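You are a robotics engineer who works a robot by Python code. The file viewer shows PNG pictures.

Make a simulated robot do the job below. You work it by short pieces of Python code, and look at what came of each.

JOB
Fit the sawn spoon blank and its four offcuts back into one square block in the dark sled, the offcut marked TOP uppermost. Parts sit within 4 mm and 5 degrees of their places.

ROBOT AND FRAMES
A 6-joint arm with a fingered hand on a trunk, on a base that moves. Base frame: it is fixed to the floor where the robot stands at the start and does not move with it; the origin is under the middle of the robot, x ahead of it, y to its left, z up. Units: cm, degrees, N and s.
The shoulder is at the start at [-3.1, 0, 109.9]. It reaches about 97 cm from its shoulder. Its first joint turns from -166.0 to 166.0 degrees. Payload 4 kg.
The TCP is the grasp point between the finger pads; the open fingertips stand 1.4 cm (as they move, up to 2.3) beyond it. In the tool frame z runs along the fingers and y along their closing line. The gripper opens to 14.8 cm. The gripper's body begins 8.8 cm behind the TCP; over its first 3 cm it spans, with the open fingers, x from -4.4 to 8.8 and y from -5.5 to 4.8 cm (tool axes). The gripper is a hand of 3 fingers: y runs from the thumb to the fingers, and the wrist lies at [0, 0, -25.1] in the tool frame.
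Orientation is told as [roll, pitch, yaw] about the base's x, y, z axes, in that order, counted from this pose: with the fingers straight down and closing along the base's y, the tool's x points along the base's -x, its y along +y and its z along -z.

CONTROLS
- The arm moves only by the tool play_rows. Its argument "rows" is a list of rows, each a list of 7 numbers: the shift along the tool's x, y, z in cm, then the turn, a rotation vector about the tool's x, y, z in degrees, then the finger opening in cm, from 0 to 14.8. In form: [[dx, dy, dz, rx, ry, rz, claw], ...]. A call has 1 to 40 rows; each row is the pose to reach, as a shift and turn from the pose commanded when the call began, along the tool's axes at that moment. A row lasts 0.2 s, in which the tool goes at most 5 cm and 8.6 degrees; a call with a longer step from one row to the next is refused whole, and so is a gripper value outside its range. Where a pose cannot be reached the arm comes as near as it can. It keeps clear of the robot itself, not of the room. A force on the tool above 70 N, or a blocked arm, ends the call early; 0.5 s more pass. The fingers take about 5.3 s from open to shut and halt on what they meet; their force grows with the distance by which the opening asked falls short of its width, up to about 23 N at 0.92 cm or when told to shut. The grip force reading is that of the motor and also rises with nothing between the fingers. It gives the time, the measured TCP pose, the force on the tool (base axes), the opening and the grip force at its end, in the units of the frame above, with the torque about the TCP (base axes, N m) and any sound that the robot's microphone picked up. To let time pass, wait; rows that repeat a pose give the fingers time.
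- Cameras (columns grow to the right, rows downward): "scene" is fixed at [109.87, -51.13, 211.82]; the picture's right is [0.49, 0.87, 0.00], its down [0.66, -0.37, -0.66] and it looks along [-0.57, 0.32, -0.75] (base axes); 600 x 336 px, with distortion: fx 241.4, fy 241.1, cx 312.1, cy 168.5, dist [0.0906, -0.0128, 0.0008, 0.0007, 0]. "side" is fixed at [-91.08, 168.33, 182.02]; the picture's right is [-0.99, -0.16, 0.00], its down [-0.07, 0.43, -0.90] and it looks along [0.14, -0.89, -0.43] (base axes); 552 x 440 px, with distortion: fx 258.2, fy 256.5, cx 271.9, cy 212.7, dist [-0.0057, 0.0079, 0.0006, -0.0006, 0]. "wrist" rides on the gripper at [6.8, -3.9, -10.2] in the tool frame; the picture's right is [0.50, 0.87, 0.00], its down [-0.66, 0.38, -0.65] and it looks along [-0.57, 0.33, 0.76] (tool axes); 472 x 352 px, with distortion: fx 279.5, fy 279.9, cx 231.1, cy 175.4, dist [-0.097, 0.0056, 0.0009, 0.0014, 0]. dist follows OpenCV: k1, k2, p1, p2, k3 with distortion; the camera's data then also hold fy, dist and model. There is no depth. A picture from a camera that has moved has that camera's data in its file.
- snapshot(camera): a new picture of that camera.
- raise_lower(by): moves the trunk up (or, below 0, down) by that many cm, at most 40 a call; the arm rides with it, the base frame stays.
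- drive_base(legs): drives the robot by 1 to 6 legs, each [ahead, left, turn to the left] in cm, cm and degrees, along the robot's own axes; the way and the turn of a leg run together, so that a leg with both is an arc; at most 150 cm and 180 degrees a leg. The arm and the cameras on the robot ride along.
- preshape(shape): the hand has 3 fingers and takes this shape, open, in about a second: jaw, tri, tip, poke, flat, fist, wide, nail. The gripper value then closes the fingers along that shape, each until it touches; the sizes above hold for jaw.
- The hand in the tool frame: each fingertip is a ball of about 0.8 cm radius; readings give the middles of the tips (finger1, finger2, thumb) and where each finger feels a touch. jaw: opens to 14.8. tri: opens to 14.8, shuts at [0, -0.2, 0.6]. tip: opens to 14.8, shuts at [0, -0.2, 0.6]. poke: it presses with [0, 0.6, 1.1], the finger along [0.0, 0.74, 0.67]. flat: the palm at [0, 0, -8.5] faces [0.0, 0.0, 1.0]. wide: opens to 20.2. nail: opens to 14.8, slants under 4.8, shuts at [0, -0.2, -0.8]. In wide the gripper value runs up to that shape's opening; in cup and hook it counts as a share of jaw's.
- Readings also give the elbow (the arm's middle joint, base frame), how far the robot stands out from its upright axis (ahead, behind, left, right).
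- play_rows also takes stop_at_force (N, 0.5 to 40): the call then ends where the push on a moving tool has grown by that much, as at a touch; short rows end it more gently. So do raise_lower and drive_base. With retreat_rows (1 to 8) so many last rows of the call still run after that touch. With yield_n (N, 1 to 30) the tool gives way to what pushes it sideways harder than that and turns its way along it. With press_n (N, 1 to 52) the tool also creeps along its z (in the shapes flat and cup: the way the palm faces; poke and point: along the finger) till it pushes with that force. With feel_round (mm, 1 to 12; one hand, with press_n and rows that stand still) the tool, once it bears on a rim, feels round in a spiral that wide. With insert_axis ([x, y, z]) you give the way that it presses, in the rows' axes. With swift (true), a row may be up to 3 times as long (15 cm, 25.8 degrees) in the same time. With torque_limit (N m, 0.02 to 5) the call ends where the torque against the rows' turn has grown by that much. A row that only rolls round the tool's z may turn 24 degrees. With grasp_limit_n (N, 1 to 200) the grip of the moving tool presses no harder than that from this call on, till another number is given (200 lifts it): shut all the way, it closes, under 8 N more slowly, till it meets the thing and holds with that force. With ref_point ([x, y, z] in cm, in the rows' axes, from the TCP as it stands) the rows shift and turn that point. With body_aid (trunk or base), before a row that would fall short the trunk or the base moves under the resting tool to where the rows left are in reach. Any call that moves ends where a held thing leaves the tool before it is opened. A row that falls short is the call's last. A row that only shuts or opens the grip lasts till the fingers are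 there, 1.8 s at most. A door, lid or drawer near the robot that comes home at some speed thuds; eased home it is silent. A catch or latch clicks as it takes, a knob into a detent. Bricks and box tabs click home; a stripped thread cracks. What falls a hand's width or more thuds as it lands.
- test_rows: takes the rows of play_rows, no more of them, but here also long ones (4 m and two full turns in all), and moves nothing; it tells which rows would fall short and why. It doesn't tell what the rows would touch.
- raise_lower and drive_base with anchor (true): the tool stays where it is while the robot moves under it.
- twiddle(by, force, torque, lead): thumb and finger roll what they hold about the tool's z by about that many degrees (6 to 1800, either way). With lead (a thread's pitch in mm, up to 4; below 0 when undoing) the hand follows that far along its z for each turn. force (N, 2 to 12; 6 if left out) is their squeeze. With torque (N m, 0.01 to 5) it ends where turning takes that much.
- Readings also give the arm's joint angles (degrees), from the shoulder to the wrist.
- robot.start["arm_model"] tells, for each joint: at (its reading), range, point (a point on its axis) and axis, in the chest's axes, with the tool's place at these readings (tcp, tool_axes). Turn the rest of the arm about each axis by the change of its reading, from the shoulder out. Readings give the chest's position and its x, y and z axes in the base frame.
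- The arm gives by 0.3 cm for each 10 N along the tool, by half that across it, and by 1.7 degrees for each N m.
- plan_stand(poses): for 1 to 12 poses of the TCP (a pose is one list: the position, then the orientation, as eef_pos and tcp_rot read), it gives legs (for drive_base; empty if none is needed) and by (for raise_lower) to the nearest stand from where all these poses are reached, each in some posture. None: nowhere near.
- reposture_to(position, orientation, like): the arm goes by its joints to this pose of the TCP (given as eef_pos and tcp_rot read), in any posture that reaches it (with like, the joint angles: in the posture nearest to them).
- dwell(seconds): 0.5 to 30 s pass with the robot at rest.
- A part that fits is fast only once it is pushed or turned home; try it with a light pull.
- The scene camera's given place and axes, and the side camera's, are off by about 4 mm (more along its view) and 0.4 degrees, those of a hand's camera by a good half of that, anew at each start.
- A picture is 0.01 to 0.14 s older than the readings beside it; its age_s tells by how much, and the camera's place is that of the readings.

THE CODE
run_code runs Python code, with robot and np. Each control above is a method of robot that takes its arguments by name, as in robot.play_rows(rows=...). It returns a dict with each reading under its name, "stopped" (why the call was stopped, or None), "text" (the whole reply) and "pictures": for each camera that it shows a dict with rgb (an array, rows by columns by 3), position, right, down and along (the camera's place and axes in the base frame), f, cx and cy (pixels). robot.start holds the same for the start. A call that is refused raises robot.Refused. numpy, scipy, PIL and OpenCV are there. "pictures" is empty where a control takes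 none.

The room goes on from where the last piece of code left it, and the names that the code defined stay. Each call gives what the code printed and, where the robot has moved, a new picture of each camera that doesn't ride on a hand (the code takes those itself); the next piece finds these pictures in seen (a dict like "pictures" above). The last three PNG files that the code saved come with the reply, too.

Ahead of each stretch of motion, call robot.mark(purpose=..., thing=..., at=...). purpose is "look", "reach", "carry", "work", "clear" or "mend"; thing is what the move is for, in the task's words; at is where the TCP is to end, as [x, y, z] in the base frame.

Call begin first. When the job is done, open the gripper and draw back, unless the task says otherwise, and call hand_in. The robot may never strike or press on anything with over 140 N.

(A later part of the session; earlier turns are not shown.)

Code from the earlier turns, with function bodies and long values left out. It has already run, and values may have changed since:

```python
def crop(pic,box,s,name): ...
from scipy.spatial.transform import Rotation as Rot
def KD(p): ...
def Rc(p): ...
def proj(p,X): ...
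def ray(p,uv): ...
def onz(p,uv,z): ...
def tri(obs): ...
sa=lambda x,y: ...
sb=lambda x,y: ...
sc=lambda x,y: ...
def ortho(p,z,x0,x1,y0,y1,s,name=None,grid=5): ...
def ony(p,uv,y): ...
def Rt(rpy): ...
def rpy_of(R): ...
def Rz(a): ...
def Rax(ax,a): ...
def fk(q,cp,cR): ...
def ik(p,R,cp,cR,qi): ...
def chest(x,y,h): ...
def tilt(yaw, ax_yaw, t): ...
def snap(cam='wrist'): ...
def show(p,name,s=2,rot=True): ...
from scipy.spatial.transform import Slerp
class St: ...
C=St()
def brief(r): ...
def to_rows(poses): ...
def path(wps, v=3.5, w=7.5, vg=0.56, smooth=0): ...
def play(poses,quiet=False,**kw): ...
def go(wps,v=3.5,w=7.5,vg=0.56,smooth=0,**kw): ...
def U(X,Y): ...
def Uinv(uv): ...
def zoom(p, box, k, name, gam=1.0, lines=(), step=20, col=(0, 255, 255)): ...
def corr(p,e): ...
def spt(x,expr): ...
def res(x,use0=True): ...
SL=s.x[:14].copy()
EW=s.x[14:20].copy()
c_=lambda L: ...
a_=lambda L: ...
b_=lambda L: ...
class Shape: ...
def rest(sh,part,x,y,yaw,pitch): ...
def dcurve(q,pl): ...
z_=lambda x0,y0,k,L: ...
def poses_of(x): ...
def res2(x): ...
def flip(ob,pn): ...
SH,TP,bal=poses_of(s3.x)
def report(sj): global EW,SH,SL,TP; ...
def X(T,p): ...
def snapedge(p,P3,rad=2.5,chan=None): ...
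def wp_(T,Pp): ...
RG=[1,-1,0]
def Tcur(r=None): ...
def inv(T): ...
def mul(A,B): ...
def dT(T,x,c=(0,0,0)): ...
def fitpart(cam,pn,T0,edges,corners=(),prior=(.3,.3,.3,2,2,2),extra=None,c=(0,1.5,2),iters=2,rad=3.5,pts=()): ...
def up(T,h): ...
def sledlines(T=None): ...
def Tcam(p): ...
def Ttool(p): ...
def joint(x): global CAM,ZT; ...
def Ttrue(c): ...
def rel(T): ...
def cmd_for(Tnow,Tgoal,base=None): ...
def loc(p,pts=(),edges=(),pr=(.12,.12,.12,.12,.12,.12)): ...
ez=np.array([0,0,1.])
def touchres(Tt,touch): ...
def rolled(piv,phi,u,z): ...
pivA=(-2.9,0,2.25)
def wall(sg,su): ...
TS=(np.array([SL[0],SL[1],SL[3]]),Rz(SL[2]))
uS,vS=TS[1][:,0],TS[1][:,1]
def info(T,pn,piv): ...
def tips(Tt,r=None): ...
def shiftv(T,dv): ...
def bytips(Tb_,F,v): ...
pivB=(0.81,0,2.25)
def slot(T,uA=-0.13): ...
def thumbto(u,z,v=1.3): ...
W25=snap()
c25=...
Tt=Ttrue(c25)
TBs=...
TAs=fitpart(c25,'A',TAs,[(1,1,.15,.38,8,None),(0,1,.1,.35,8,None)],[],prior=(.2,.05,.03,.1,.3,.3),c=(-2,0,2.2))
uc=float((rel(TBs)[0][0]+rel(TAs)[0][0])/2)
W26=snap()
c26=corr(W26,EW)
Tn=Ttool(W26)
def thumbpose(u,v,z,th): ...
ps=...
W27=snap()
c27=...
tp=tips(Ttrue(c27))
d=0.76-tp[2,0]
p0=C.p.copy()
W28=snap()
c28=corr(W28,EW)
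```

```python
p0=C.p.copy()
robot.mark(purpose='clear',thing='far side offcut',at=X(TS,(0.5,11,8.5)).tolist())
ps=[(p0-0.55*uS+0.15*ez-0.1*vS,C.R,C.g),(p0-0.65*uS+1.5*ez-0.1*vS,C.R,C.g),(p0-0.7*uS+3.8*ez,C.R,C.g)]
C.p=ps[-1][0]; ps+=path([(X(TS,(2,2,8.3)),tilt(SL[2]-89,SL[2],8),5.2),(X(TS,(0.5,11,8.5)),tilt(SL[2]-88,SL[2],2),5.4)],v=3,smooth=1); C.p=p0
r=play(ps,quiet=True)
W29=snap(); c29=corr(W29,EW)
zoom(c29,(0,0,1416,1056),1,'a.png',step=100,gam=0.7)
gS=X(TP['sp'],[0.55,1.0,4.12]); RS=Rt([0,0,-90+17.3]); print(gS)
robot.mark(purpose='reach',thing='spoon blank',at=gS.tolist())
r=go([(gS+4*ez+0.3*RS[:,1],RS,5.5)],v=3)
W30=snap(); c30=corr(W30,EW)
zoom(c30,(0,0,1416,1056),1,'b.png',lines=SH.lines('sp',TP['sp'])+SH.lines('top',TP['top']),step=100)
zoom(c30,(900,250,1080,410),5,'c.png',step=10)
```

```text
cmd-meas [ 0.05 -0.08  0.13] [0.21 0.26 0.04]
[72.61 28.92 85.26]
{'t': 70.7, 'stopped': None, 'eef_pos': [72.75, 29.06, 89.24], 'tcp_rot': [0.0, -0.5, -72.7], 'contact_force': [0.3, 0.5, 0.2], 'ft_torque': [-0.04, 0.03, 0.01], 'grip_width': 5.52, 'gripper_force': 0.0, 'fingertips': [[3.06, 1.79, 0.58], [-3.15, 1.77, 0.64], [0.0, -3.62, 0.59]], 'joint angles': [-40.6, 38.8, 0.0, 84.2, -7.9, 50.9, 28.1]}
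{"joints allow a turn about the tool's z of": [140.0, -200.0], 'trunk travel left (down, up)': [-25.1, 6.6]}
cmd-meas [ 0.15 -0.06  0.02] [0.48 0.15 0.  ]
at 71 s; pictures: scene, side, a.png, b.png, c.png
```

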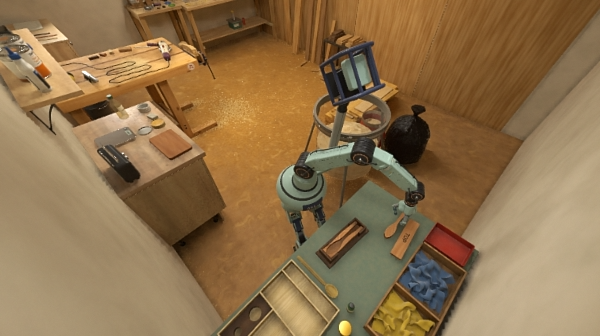

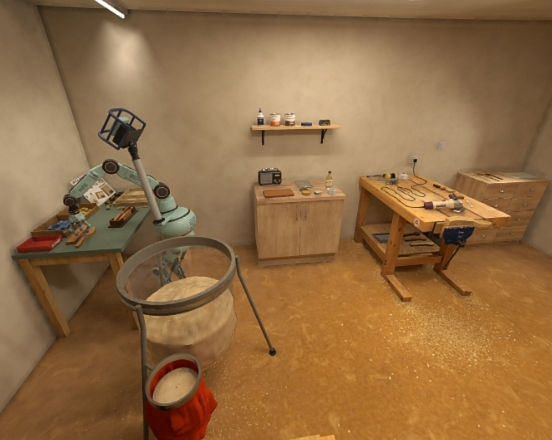

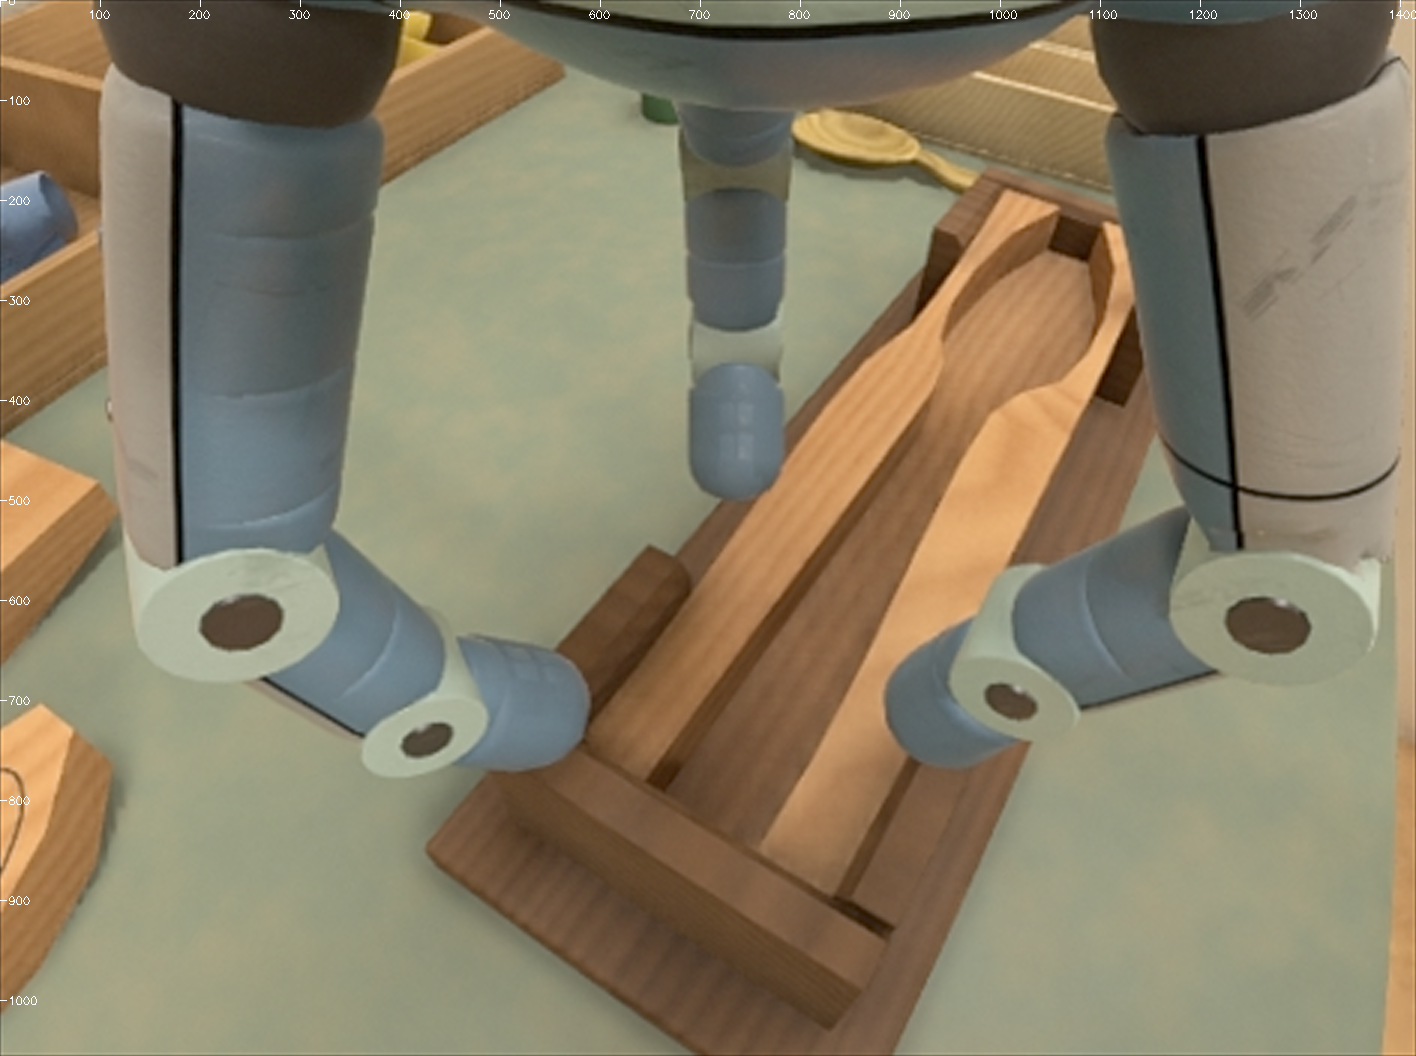

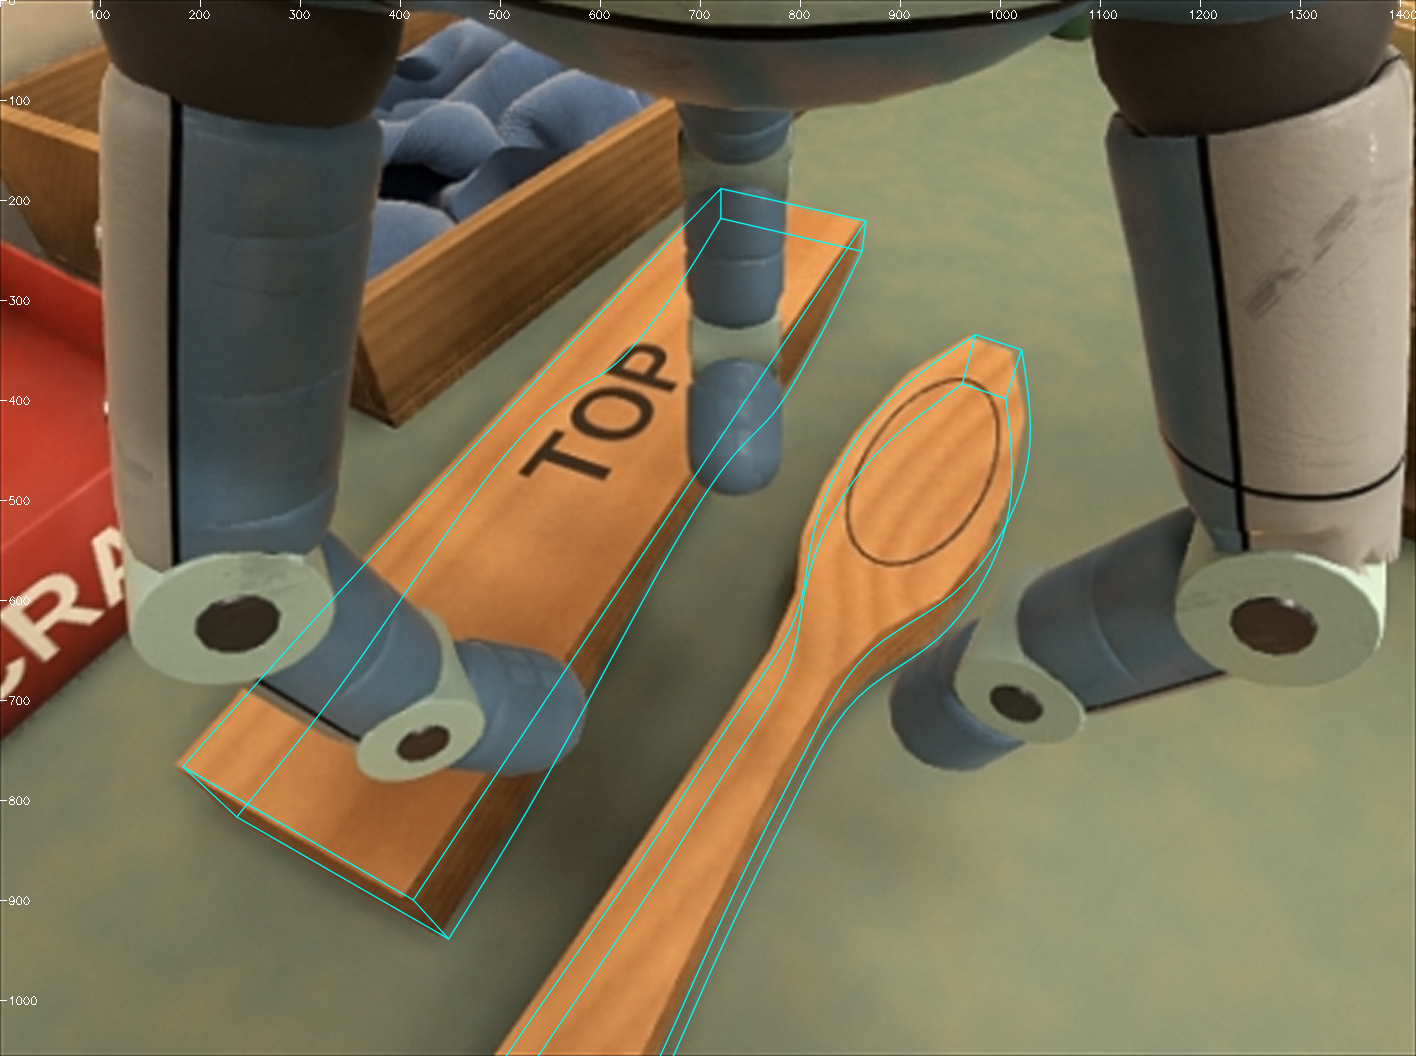

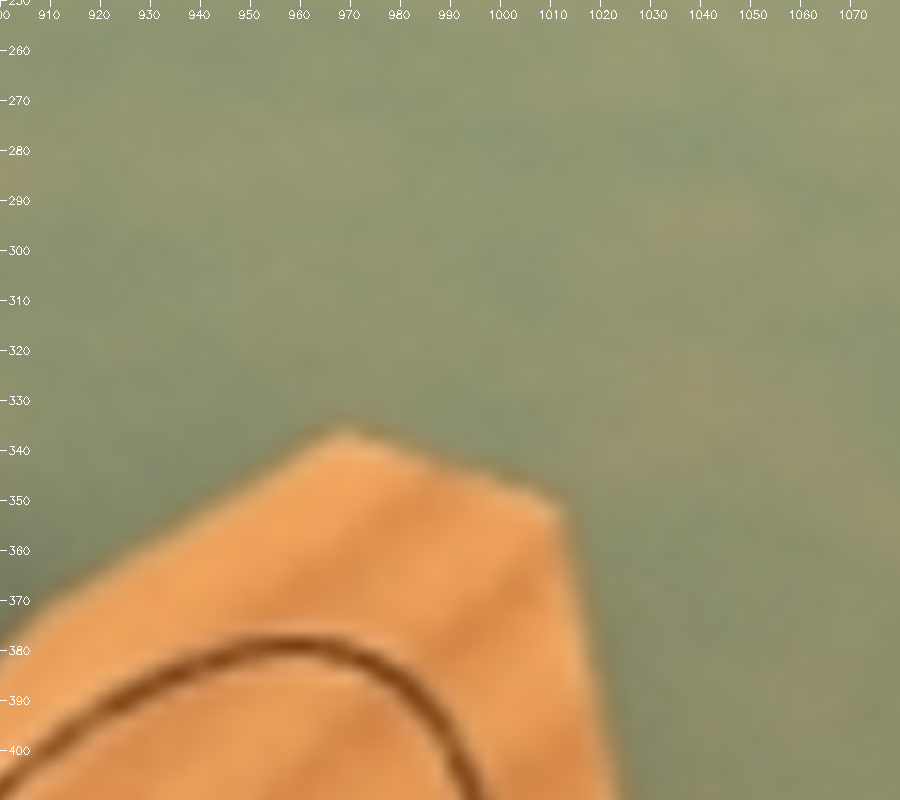

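```python
c29=loc(W29,[('o,c,H',649,543),('o,-c,H',932,228),('o,-p,H',987,167),('-o,-c,0',1124,406),('A,B,0',423,850),('-o,p,H',863,994),('-o,p,0',832,1031)])
TBs=fitpart(c29,'B',rolled(pivB,0,0.94,2.25),[(1,1,-.9,.15,12,None),(1,1,.5,.85,5,None),(0,1,.2,.9,10,None)],[(1,1,-1,(1005,190)),(0,1,-1,(1060,207))],prior=(.2,.2,.05,.2,.5,1),c=(2,0,2.2)); print('B',rel(TBs))
TAs=fitpart(c29,'A',rolled(pivA,0,-3.03,2.25),[(1,1,-.3,.9,16,None),(0,1,-.6,.3,12,None)],[(1,1,-1,(1104,222))],prior=(.2,.2,.05,.2,.5,1),c=(-2,0,2.2)); print('A',rel(TAs))
TSp=fitpart(c30,'sp',(TP['sp'][0]+0.2*RS[:,1],TP['sp'][1]),[(1,1,-.95,.48,24),(0,1,-.95,.48,24,[1,1,0])],[(1,1,-1,(968.5,334)),(0,1,-1,(1013.5,349.5))],prior=(.2,.2,.08,.15,.5,1),c=(0,1,3)); print(TSp[0],TP['sp'][0])
def uprof(cam,pn,T,iu,ts,Tref,ch=None):
    out=[]
    for t in ts:
        P3=wp_(T,SH.edge(pn,iu,1,[t-.01,t,t+.01])); q=snapedge(cam,P3,2.5,ch)
        if len(q)<3: out.append(np.nan); continue
        E=lambda du:dcurve(q[1:2],proj(cam,wp_(T,SH.edge(pn,iu,1,np.linspace(t-.1,t+.1,9))+[du,0,0])))[0]
        du=-E(0)/((E(.05)-E(0))/.05); out.append(X(inv(Tref),P3[1])[0]+du)
    return np.array(out)
ts=np.array([-12,-10.5,-9,-7,-5,-3,-1.5,0,1.5,3,4.5,6,8,10,11.5])/13
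print('v   ',ts*13)
b_u=uprof(c29,'B',TBs,0,ts,TS); a_u=uprof(c29,'A',TAs,1,ts,TS)
print('B   ',b_u);print('A   ',a_u);print('slot',b_u-a_u)
print('spn ',uprof(c30,'sp',TSp,1,ts,TSp,RG)-uprof(c30,'sp',TSp,0,ts,TSp,[1,1,0]))
zoom(c29,(400,140,1200,1056),1.3,'a.png',lines=[wp_(T,SH.edge(p,i,1)) for p,T in(('A',TAs),('B',TBs)) for i in (0,1)]+wall(1,1),step=100,gam=0.7)
```

```text
loc [-0.05 -0.05 -0.02 -0.03  0.01 -0.09] rms 0.86
fit [-0.01  0.06  0.01  0.   -0.22 -0.04] sd [0.02 0.11 0.04 0.18 0.46 0.09] rms 0.3
B (array([0.12, 0.06, 0.  ]), array([ 0.  , -0.22, -0.04]))
fit [ 0.05  0.03  0.02  0.02 -0.04 -0.18] sd [0.02 0.09 0.05 0.18 0.46 0.1 ] rms 0.42
A (array([-0.08,  0.02,  0.02]), array([ 0.02, -0.04, -0.18]))
fit [ 0.03  0.03 -0.13 -0.14  0.15 -0.12] sd [0.02 0.06 0.06 0.17 0.44 0.08] rms 0.83
[72.59 27.88 81.01] [72.38 27.8  81.14]
v    [-12.  -10.5  -9.   -7.   -5.   -3.   -1.5   0.    1.5   3.    4.5   6.    8.   10.   11.5]
B    [1.4  2.04 2.31 2.39 2.09 1.42 1.06 0.88 0.88 0.93 1.02 1.12 1.25 1.34 1.37]
A    [-1.35 -1.99 -2.25 -2.35 -2.09 -1.38 -1.05 -0.86 -0.85 -0.9  -0.98 -1.06 -1.2  -1.28 -1.29]
slot [2.75 4.03 4.55 4.74 4.18 2.79 2.11 1.74 1.73 1.83 1.99 2.18 2.45 2.62 2.66]
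spn  [2.4  3.72 4.27 4.43 3.93 2.6  1.82 1.43 1.43 1.51 1.68 1.87  nan  nan  nan]
at 71 s; pictures: a.png
```

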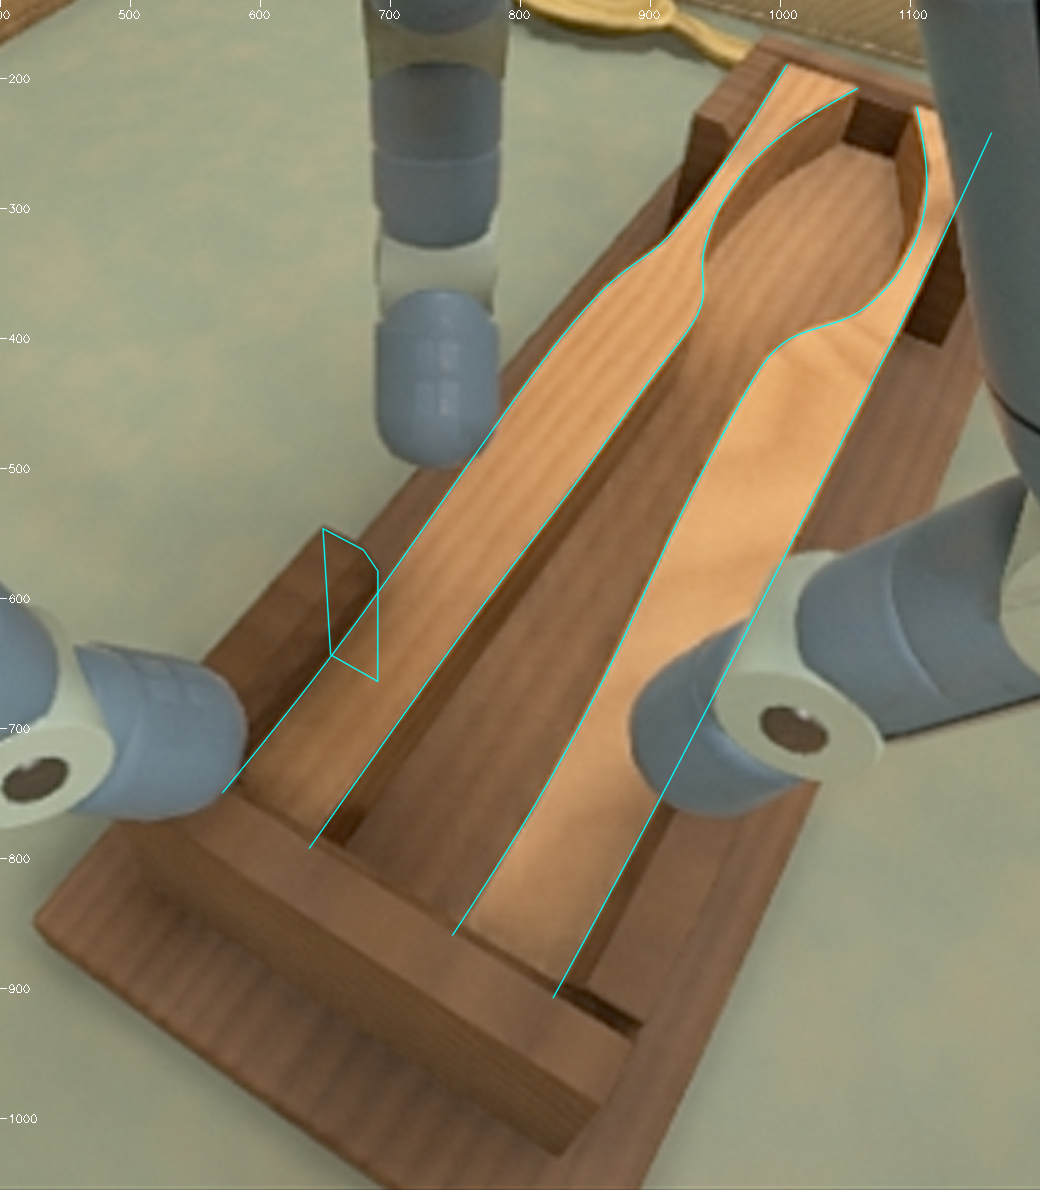

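```python
yawS=np.degrees(np.arctan2(TSp[1][1,0],TSp[1][0,0])); RS=tilt(yawS-90,yawS,4)
gS=X(TSp,[0.56,0.8,4.1]); off=C.p-(Ttool(W30)[0]); print(off)
gS=gS+off*np.array([1,1,0]); gS[2]=85.2; print(gS,yawS)
yS=TSp[1][:,0]
robot.mark(purpose='reach',thing='spoon blank',at=gS.tolist())
ps=[(gS+0.3*yS+h*ez,RS,g) for h,g in ((2.6,5.2),(1.4,4.9),(0.5,4.6),(0,4.4))]+[(gS+0.17*yS,RS,3.8),(gS+0.05*yS,RS,3.3),(gS,RS,2.8),(gS,RS,0.9)]
r=play(ps,grasp_limit_n=9)
W31=snap(); c31=corr(W31,EW)
zoom(c31,(250,150,1150,1056),1.2,'a.png',lines=SH.lines('sp',TSp),step=100)
zoom(c31,(930,160,1110,320),5,'b.png',step=10)
```

```text
[ 0.2  -0.25  0.01]
[73.1  28.58 85.2 ] 17.177333696754648
{'t': 73.2, 'stopped': None, 'eef_pos': [73.19, 28.64, 85.06], 'tcp_rot': [-3.7, -0.2, -72.9], 'contact_force': [0.6, -0.5, 0.1], 'ft_torque': [0.0, 0.01, -0.01], 'grip_width': 2.51, 'gripper_force': 9.6, 'fingertips': [[0.89, 0.76, 0.21], [-0.89, 0.73, 0.21], [0.04, -1.77, 0.41]], 'joint angles': [-39.0, 44.2, 0.0, 81.0, -5.6, 51.6, 25.3]}
{'touch': [[0.94, 0.11, 0.12], [-0.88, 0.1, 0.21], [0.08, -1.31, 0.37]], "joints allow a turn about the tool's z of": [140.0, -190.0], 'trunk travel left (down, up)': [-25.1, 6.6]}
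cmd-meas [-0.09 -0.06  0.14] [0.1  0.35 0.08]
at 73 s; pictures: scene, side, a.png, b.png
```

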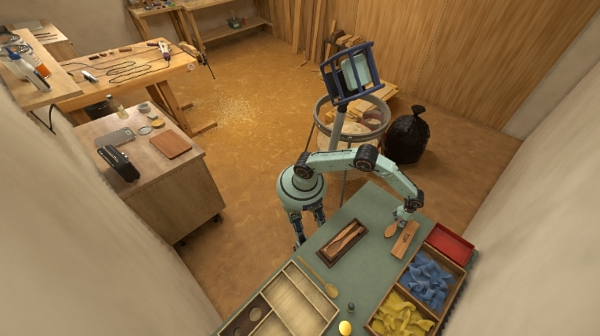

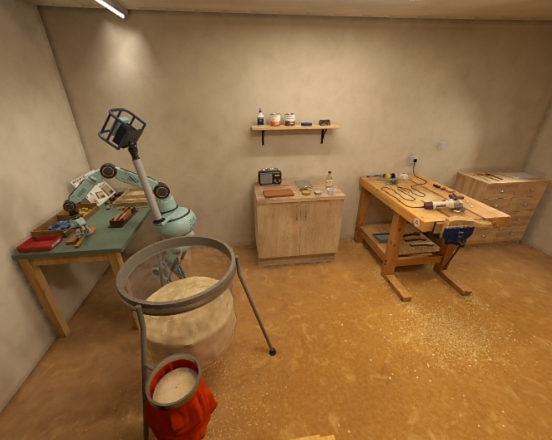

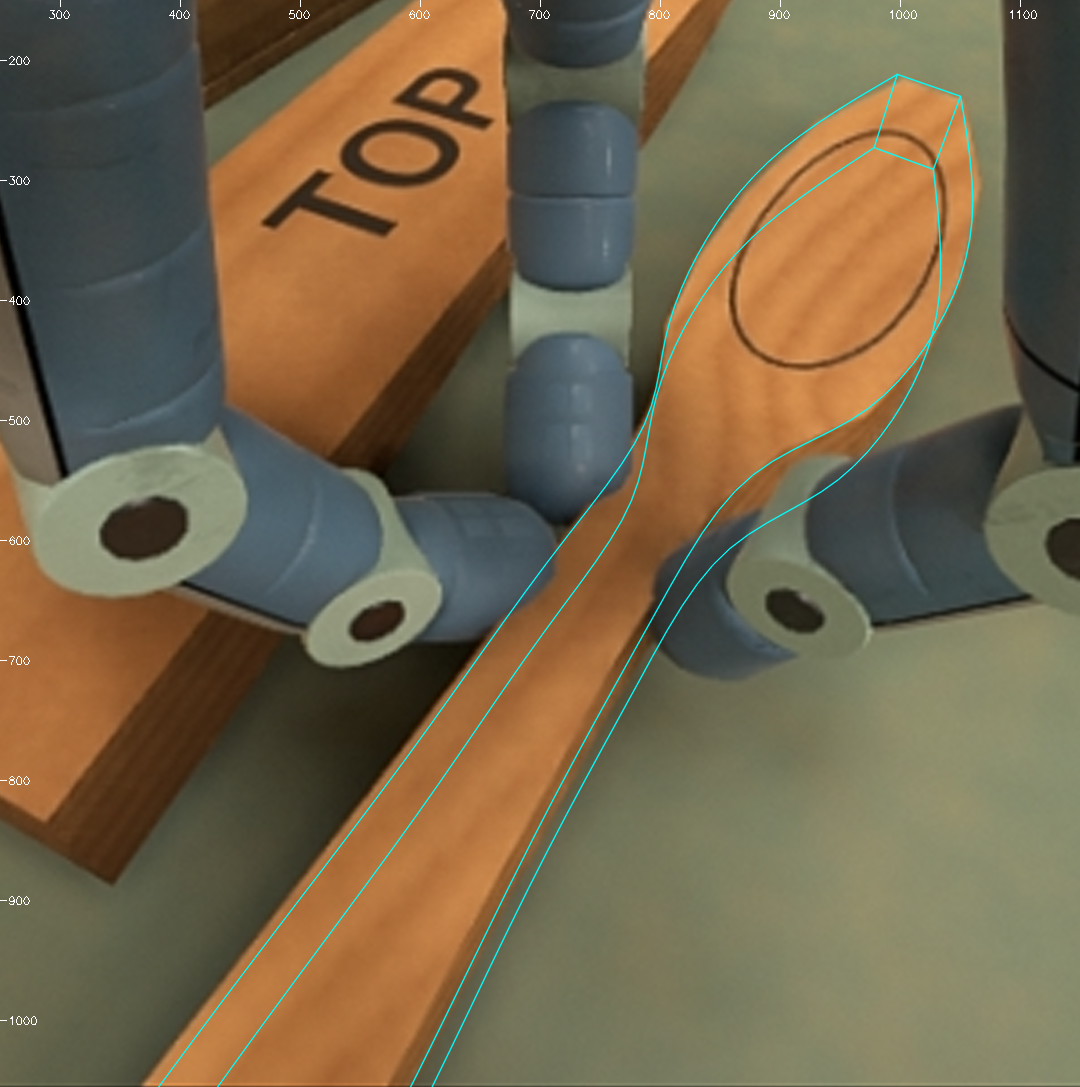

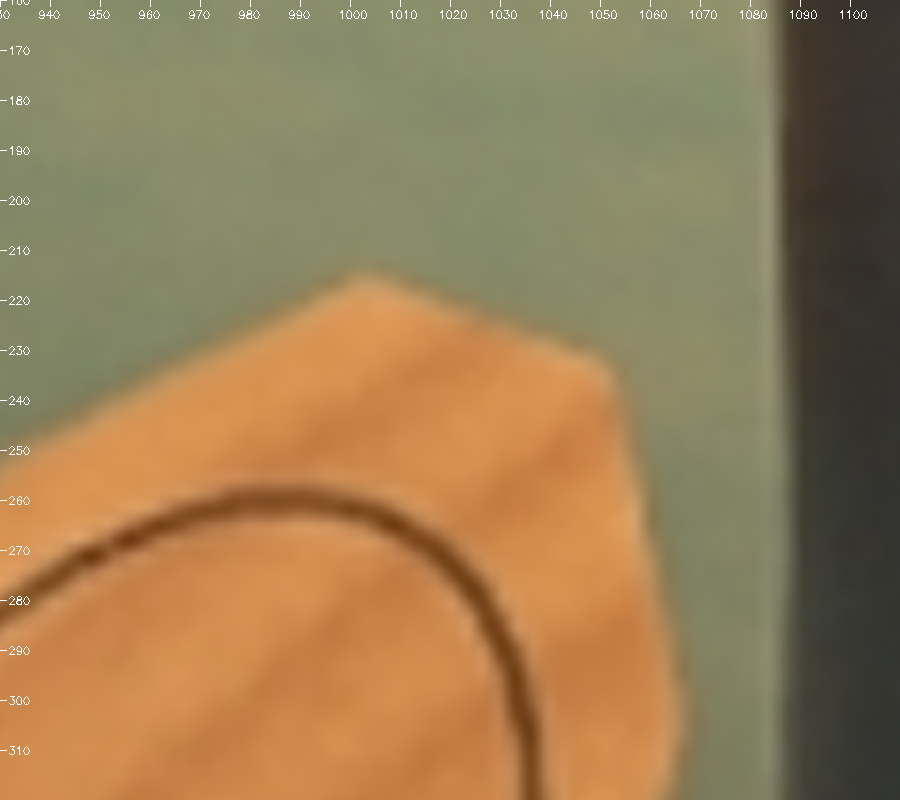

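```python
def touchS(Tt,touch,hw=None):
    def ex(T):
        out=[]
        for i,p in enumerate(touch):
            if p is None: continue
            q=X(inv(T),X(Tt,p)); w=hw if hw else SH.w(q[1]/13)-0.03
            out.append((q[0]-(-w if i==2 else w))/0.05)
        return out
    return ex
Sedges=[(1,1,-.95,-.2,12),(1,1,.2,.42,8),(0,1,-.95,-.15,12,[1,1,0]),(0,1,.18,.42,8,[1,1,0]),(0,0,.2,.42,8)]
T31=Ttool(W31)
TS1=fitpart(c31,'sp',dT(TSp,[0.1,0,0,0,0,-.8],(0,1,3)),Sedges,[(1,1,-1,(1003,212.5)),(0,1,-1,(1052.5,232))],prior=(.3,.12,.1,.3,1,1.5),extra=touchS(T31,C.last['touch']),c=(0,1,3),iters=3)
G=mul(inv(T31),TS1); print(wp_(inv(G),np.array(C.last['fingertips'])))
robot.mark(purpose='carry',thing='spoon blank',at=mul(up(TS,1.2),inv(G))[0].tolist())
r=play([(gS+h*ez,RS,0.9) for h in (0.4,1.2,2.4)])
W32=snap(); c32=corr(W32,EW)
zoom(c32,(250,150,1150,1056),1.2,'a.png',lines=SH.lines('sp',mul(Ttool(W32),G)),step=100)
zoom(c32,(930,160,1110,320),5,'b.png',step=10)
```

```text
fit [ 0.01 -0.07 -0.13 -0.37 -0.68 -0.11] sd [0.01 0.05 0.05 0.21 0.36 0.07] rms 1.03
[[ 1.19  1.67  4.02]
 [ 1.19 -0.11  4.01]
 [-1.33  0.79  4.  ]]
{'t': 74.3, 'stopped': None, 'eef_pos': [73.06, 28.74, 87.52], 'tcp_rot': [-3.5, -0.1, -72.9], 'contact_force': [0.6, 1.1, -1.2], 'ft_torque': [0.02, 0.01, 0.0], 'grip_width': 2.34, 'gripper_force': 9.0, 'fingertips': [[0.9, 0.67, 0.29], [-0.89, 0.73, 0.21], [0.04, -1.83, 0.55]], 'joint angles': [-39.3, 42.0, 0.0, 80.8, -5.4, 53.9, 25.2]}
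{'touch': [[0.8, 0.0, 0.31], [-0.94, 0.15, 0.29], [-0.01, -1.35, 0.37]], "joints allow a turn about the tool's z of": [140.0, -190.0], 'trunk travel left (down, up)': [-25.1, 6.6]}
cmd-meas [ 0.04 -0.16  0.08] [-0.05  0.51  0.08]
at 74 s; pictures: scene, side, a.png, b.png
```

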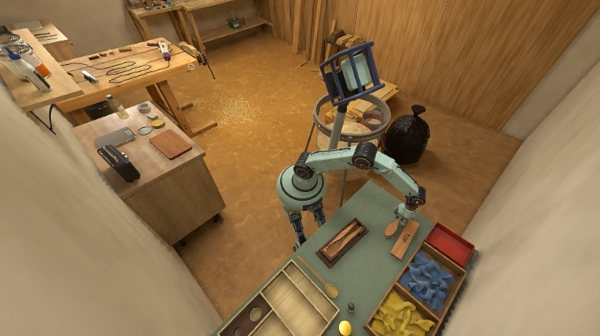

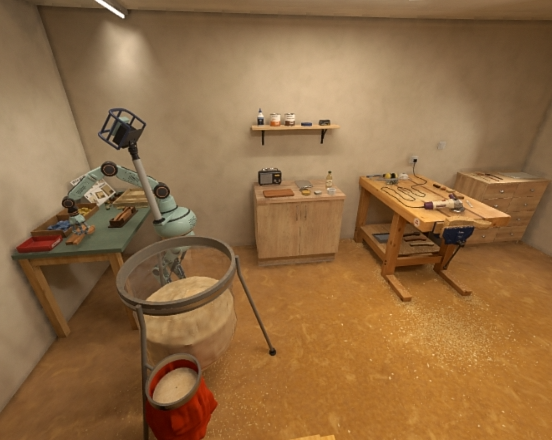

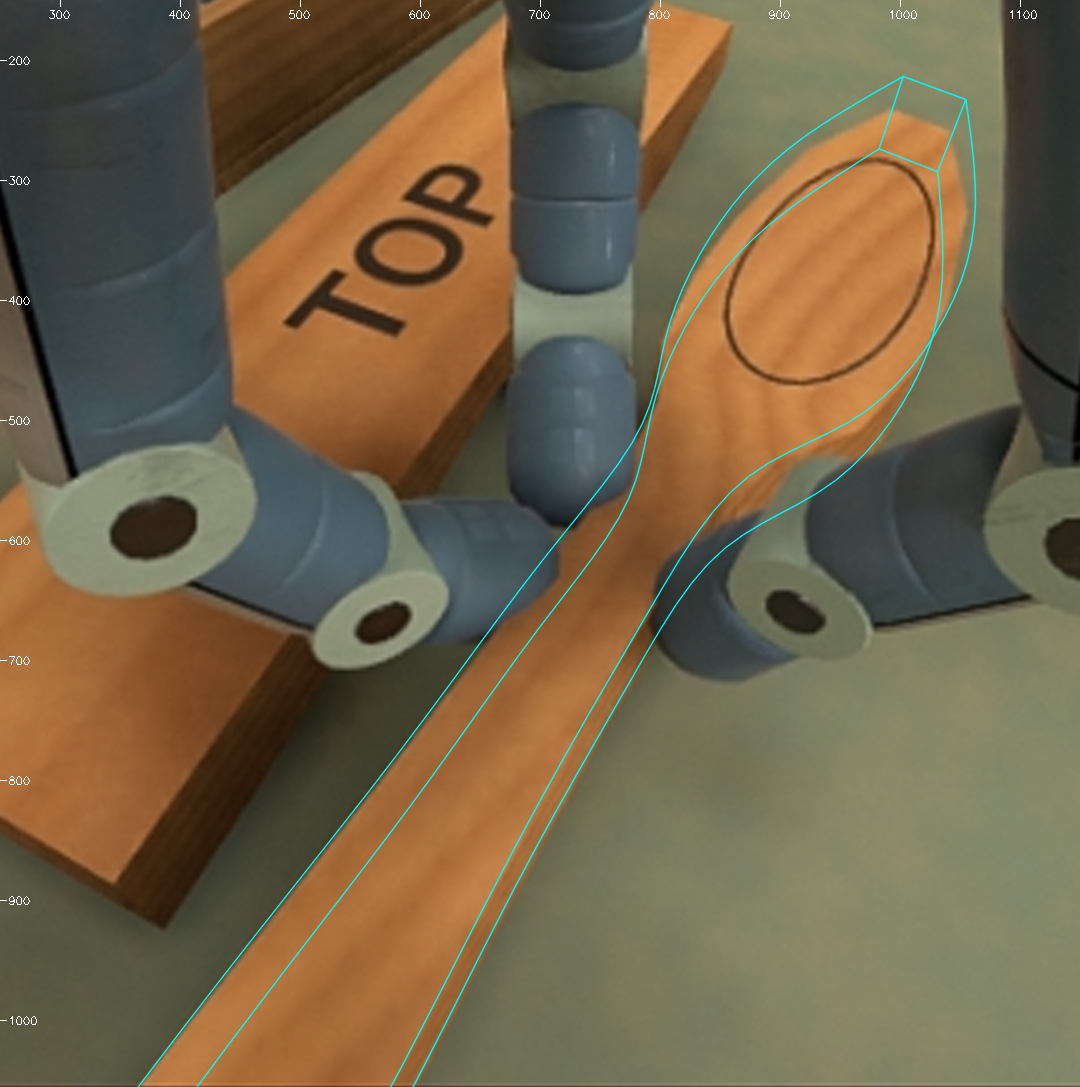

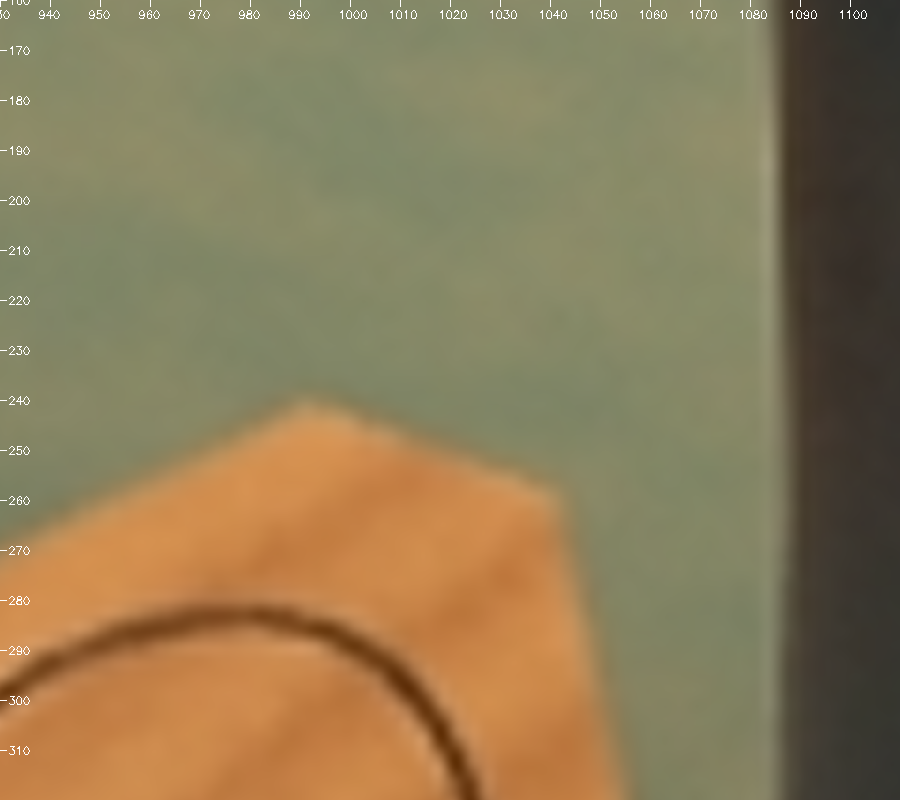

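```python
r=robot.dwell(seconds=1.5); brief(r); C.last=r
W33=snap(); c33=corr(W33,EW)
T33=Ttool(W33)
zoom(c33,(930,160,1110,320),5,'b.png',step=10)
zoom(c33,(600,470,900,740),3,'a.png',gam=.6); zoom(c32,(600,470,900,740),3,'c.png',gam=.6)
```

```text
{'t': 75.8, 'stopped': None, 'eef_pos': [73.08, 28.73, 87.5], 'tcp_rot': [-3.7, -0.3, -72.9], 'contact_force': [0.2, 0.3, -1.5], 'ft_torque': [0.08, 0.01, 0.02], 'grip_width': 2.3, 'gripper_force': 9.4, 'fingertips': [[0.9, 0.67, 0.29], [-0.93, 0.63, 0.33], [0.04, -1.83, 0.55]], 'joint angles': [-39.3, 42.0, 0.0, 80.8, -5.4, 53.9, 25.2]}
{'mean force': [-0.09, 0.2, -1.12], 'touch': [[0.99, 0.11, 0.28], [-0.86, 0.03, 0.27], [-0.02, -1.28, 0.41]], 'trunk travel left (down, up)': [-25.1, 6.6]}
at 76 s; pictures: scene, side, b.png, a.png, c.png
```

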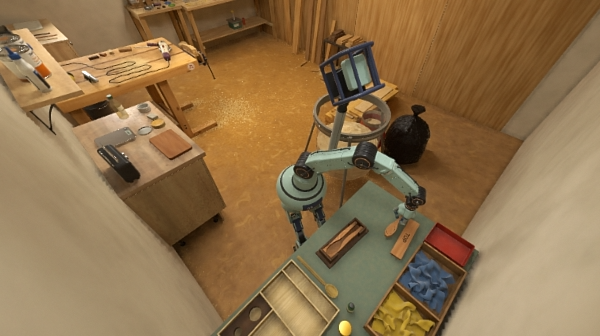

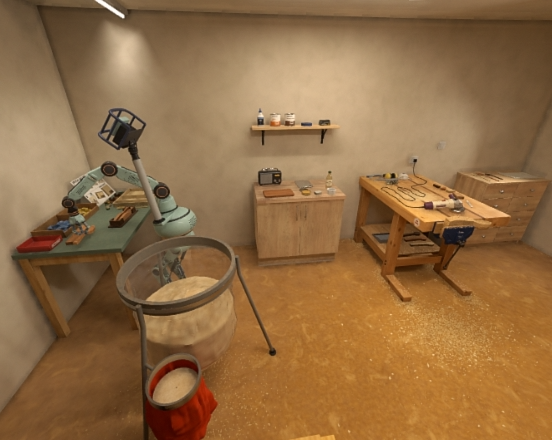

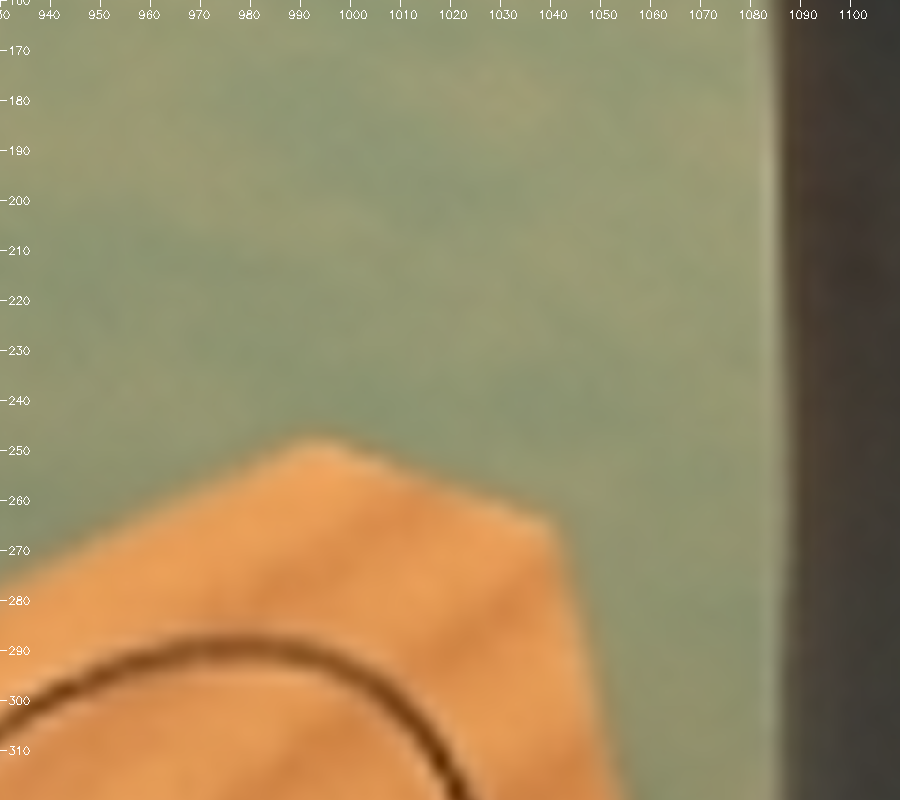

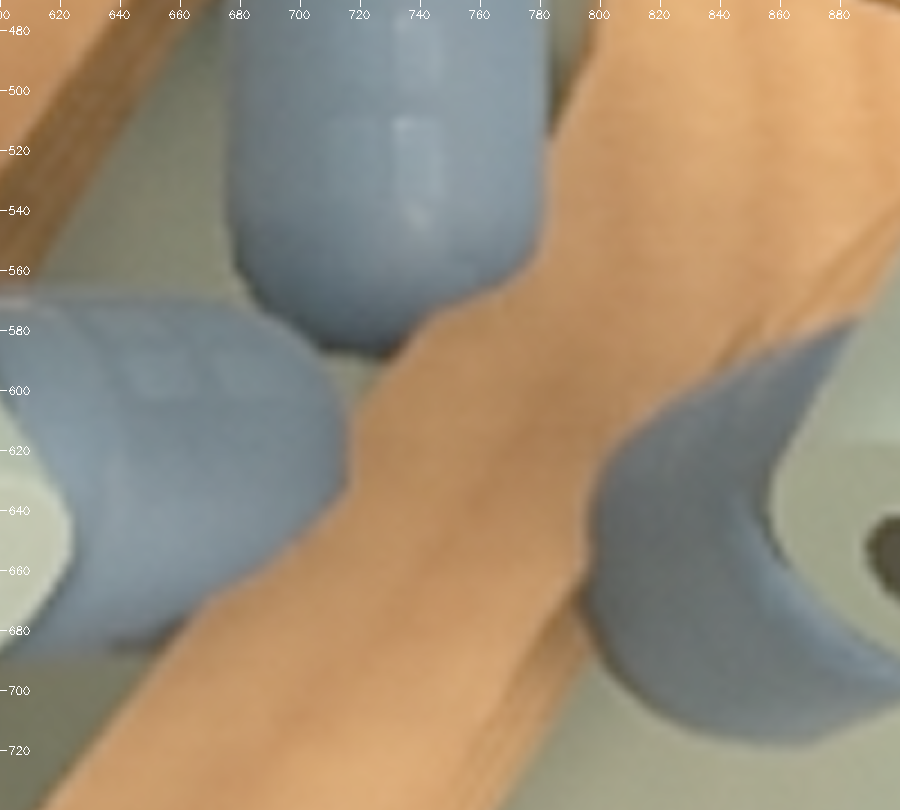

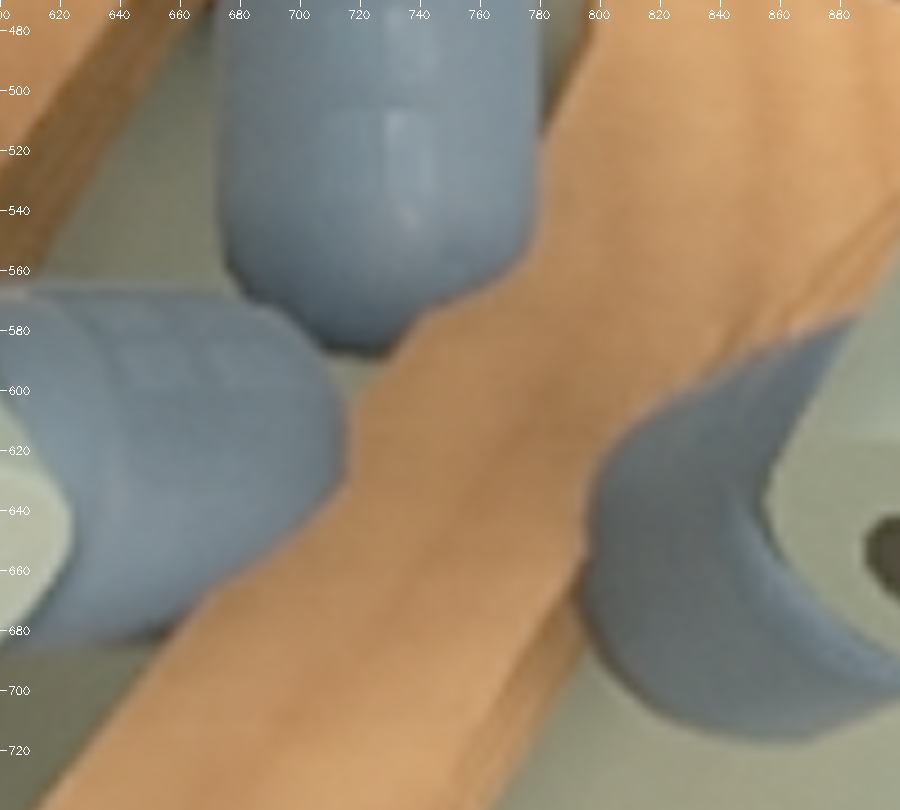

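```python
vSp=TSp[1][:,1]
gS2=gS-1.1*vSp+0.04*yS; gS2[2]=84.72
RS2=Rax(yS,6)@tilt(yawS-90+4,yawS+4,4)
robot.mark(purpose='mend',thing='spoon blank',at=gS2.tolist())
ps=[(gS+h*ez,RS,0.9) for h in (1.4,0.6,0.15)]+[(gS+0.15*ez,RS,3.9),(0.5*(gS+gS2)+0.2*yS+0.15*ez,Slerp([0,1],Rot.from_matrix([RS,RS2]))(0.5).as_matrix(),3.9),(gS2+0.2*yS,RS2,3.7),(gS2+0.05*yS,RS2,3.2),(gS2,RS2,2.8),(gS2,RS2,0.9)]
r=play(ps,grasp_limit_n=8)
W34=snap(); c34=corr(W34,EW)
zoom(c34,(250,150,1150,1056),1.2,'a.png',lines=SH.lines('sp',TS1),step=100)
```

```text
{'t': 79.4, 'stopped': None, 'eef_pos': [73.5, 27.61, 84.61], 'tcp_rot': [-3.5, 5.8, -68.6], 'contact_force': [-0.4, -0.1, -0.7], 'ft_torque': [-0.02, 0.02, -0.01], 'grip_width': 2.57, 'gripper_force': 7.8, 'fingertips': [[0.95, 0.76, 0.22], [-1.02, 0.84, 0.21], [0.04, -1.83, 0.55]], 'joint angles': [-35.6, 43.1, 0.0, 84.0, 1.8, 47.7, 12.6]}
{'touch': [[0.97, 0.18, 0.21], [-1.07, 0.27, 0.28], [-0.07, -1.33, 0.42]], "joints allow a turn about the tool's z of": [160.0, -180.0], 'trunk travel left (down, up)': [-25.1, 6.6]}
cmd-meas [-0.04 -0.07  0.11] [ 0.14  0.14 -0.21]
at 79 s; pictures: scene, side, a.png
```

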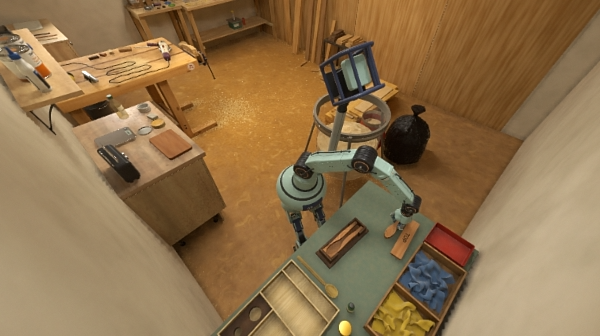

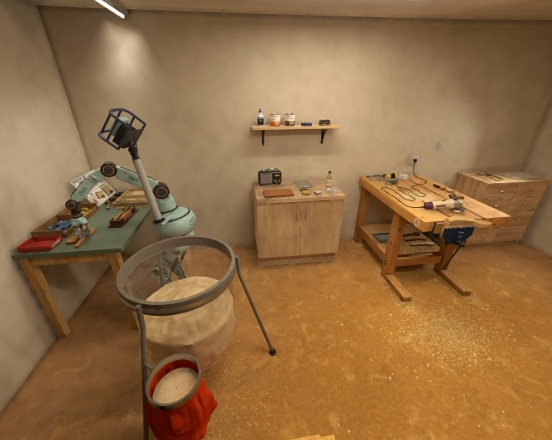

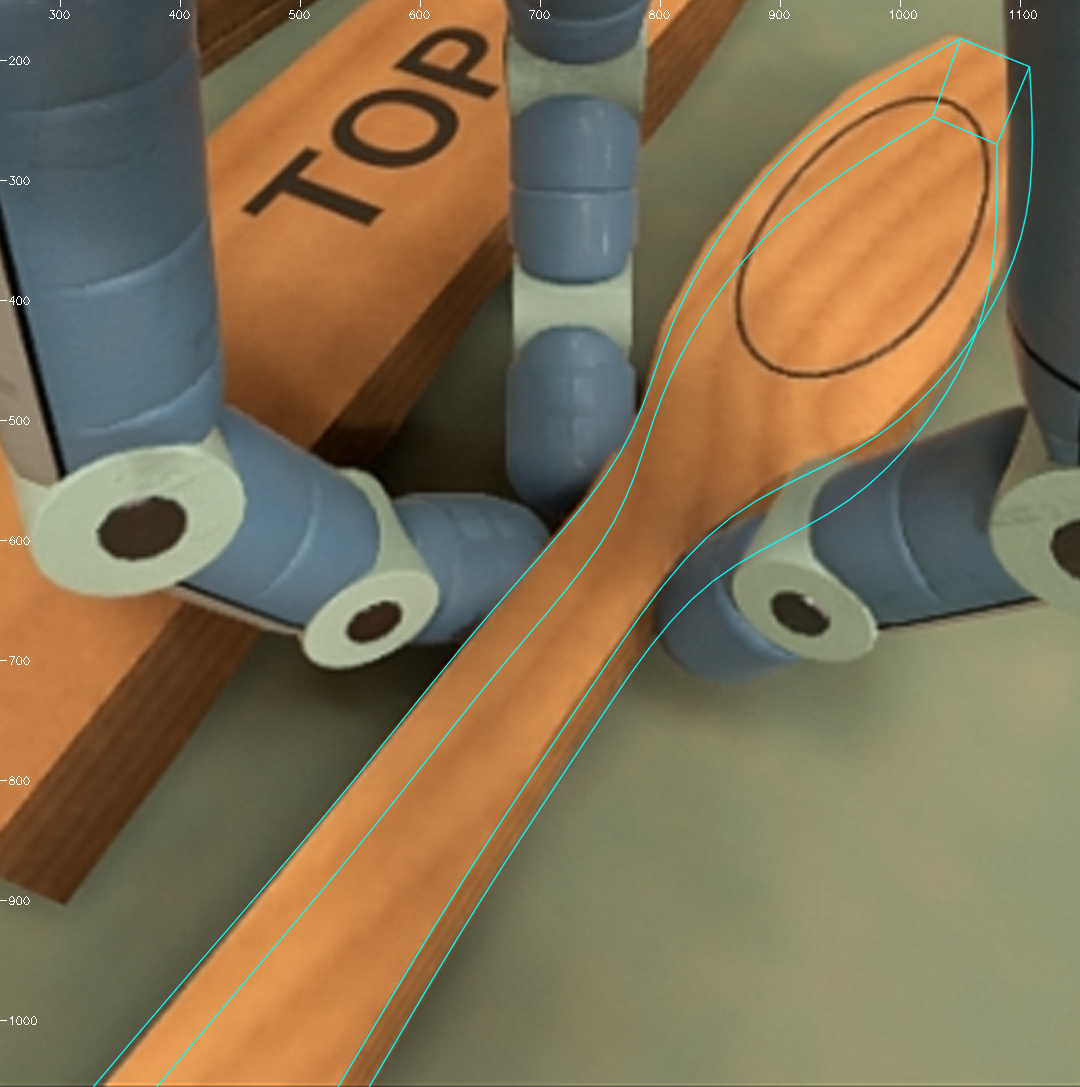

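```python
Sedges=[(1,1,-.95,-.28,12),(1,1,.12,.32,8),(0,1,-.62,-.35,6,[1,1,0]),(0,1,.1,.32,8,[1,1,0]),(0,0,.12,.32,8)]
T34=Ttool(W34)
TS2=fitpart(c34,'sp',dT(TS1,[0.02,0,0,0,0,.6],(0,1,3)),Sedges,[(1,1,-1,(1044,177))],prior=(.3,.12,.1,.3,1,1.5),extra=touchS(T34,C.last['touch']),c=(0,1,3),iters=3)
G=mul(inv(T34),TS2); print(wp_(inv(G),np.array(C.last['fingertips'])))
Th=mul(up(TS,4.6),inv(G)); print(Th[0],rpy_of(Th[1]))
robot.mark(purpose='carry',thing='spoon blank',at=mul(up(TS,1.3),inv(G))[0].tolist())
Rm=Slerp([0,1],Rot.from_matrix([RS2,Th[1]]))([0.08,0.9]).as_matrix()
C0=C.p.copy()
ps=[(gS2+0.5*ez,RS2,0.9),(gS2+1.8*ez,RS2,0.9)]
C.p=ps[-1][0]
ps+=path([(gS2+np.array([-0.5,-1.5,8.3]),Rm[0],0.9),(Th[0]+np.array([0.3,3,1.5]),Rm[1],0.9),(Th[0]+np.array([0,.8,.5]),Th[1],0.9)],v=2.6,w=5,smooth=2)+[(Th[0],Th[1],0.9)]
C.p=C0
r=play(ps)
W35=snap(); c35=corr(W35,EW)
zoom(c35,(0,0,1416,1056),1,'a.png',lines=SH.lines('sp',mul(Ttool(W35),G))+wall(1,1)+wall(-1,1)+wall(-1,-1),step=100,gam=0.7)
zoom(c35,(760,150,1160,560),2.5,'b.png',gam=0.7)
zoom(c35,(250,650,1150,1056),1.6,'c.png',gam=0.7,step=50)
```

```text
fit [ 0.04 -0.02 -0.1  -0.57 -0.06 -0.04] sd [0.01 0.06 0.06 0.28 0.4  0.09] rms 0.99
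[[ 1.15  0.67  3.7 ]
 [ 1.39 -1.28  3.47]
 [-1.38 -0.42  3.45]]
[67.24 -6.41 91.87] [ -4.04   6.92 -73.3 ]
{'t': 83.7, 'stopped': None, 'eef_pos': [67.1, -6.37, 92.02], 'tcp_rot': [-3.8, 6.8, -73.1], 'contact_force': [0.0, 0.5, -0.3], 'ft_torque': [0.03, 0.02, 0.0], 'grip_width': 2.13, 'gripper_force': 7.7, 'fingertips': [[0.84, 0.74, 0.23], [-0.79, 0.71, 0.25], [0.04, -1.83, 0.55]], 'joint angles': [0.7, 14.9, 0.0, 120.7, 8.1, 41.5, -24.2]}
{'touch': [[0.77, 0.08, 0.26], [-0.88, 0.14, 0.23], [-0.13, -1.38, 0.54]], "joints allow a turn about the tool's z of": [190.0, -140.0], 'trunk travel left (down, up)': [-25.1, 6.6]}
cmd-meas [ 0.14 -0.04 -0.15] [ 0.04  0.26 -0.17]
at 84 s; pictures: scene, side, a.png, b.png, c.png
```

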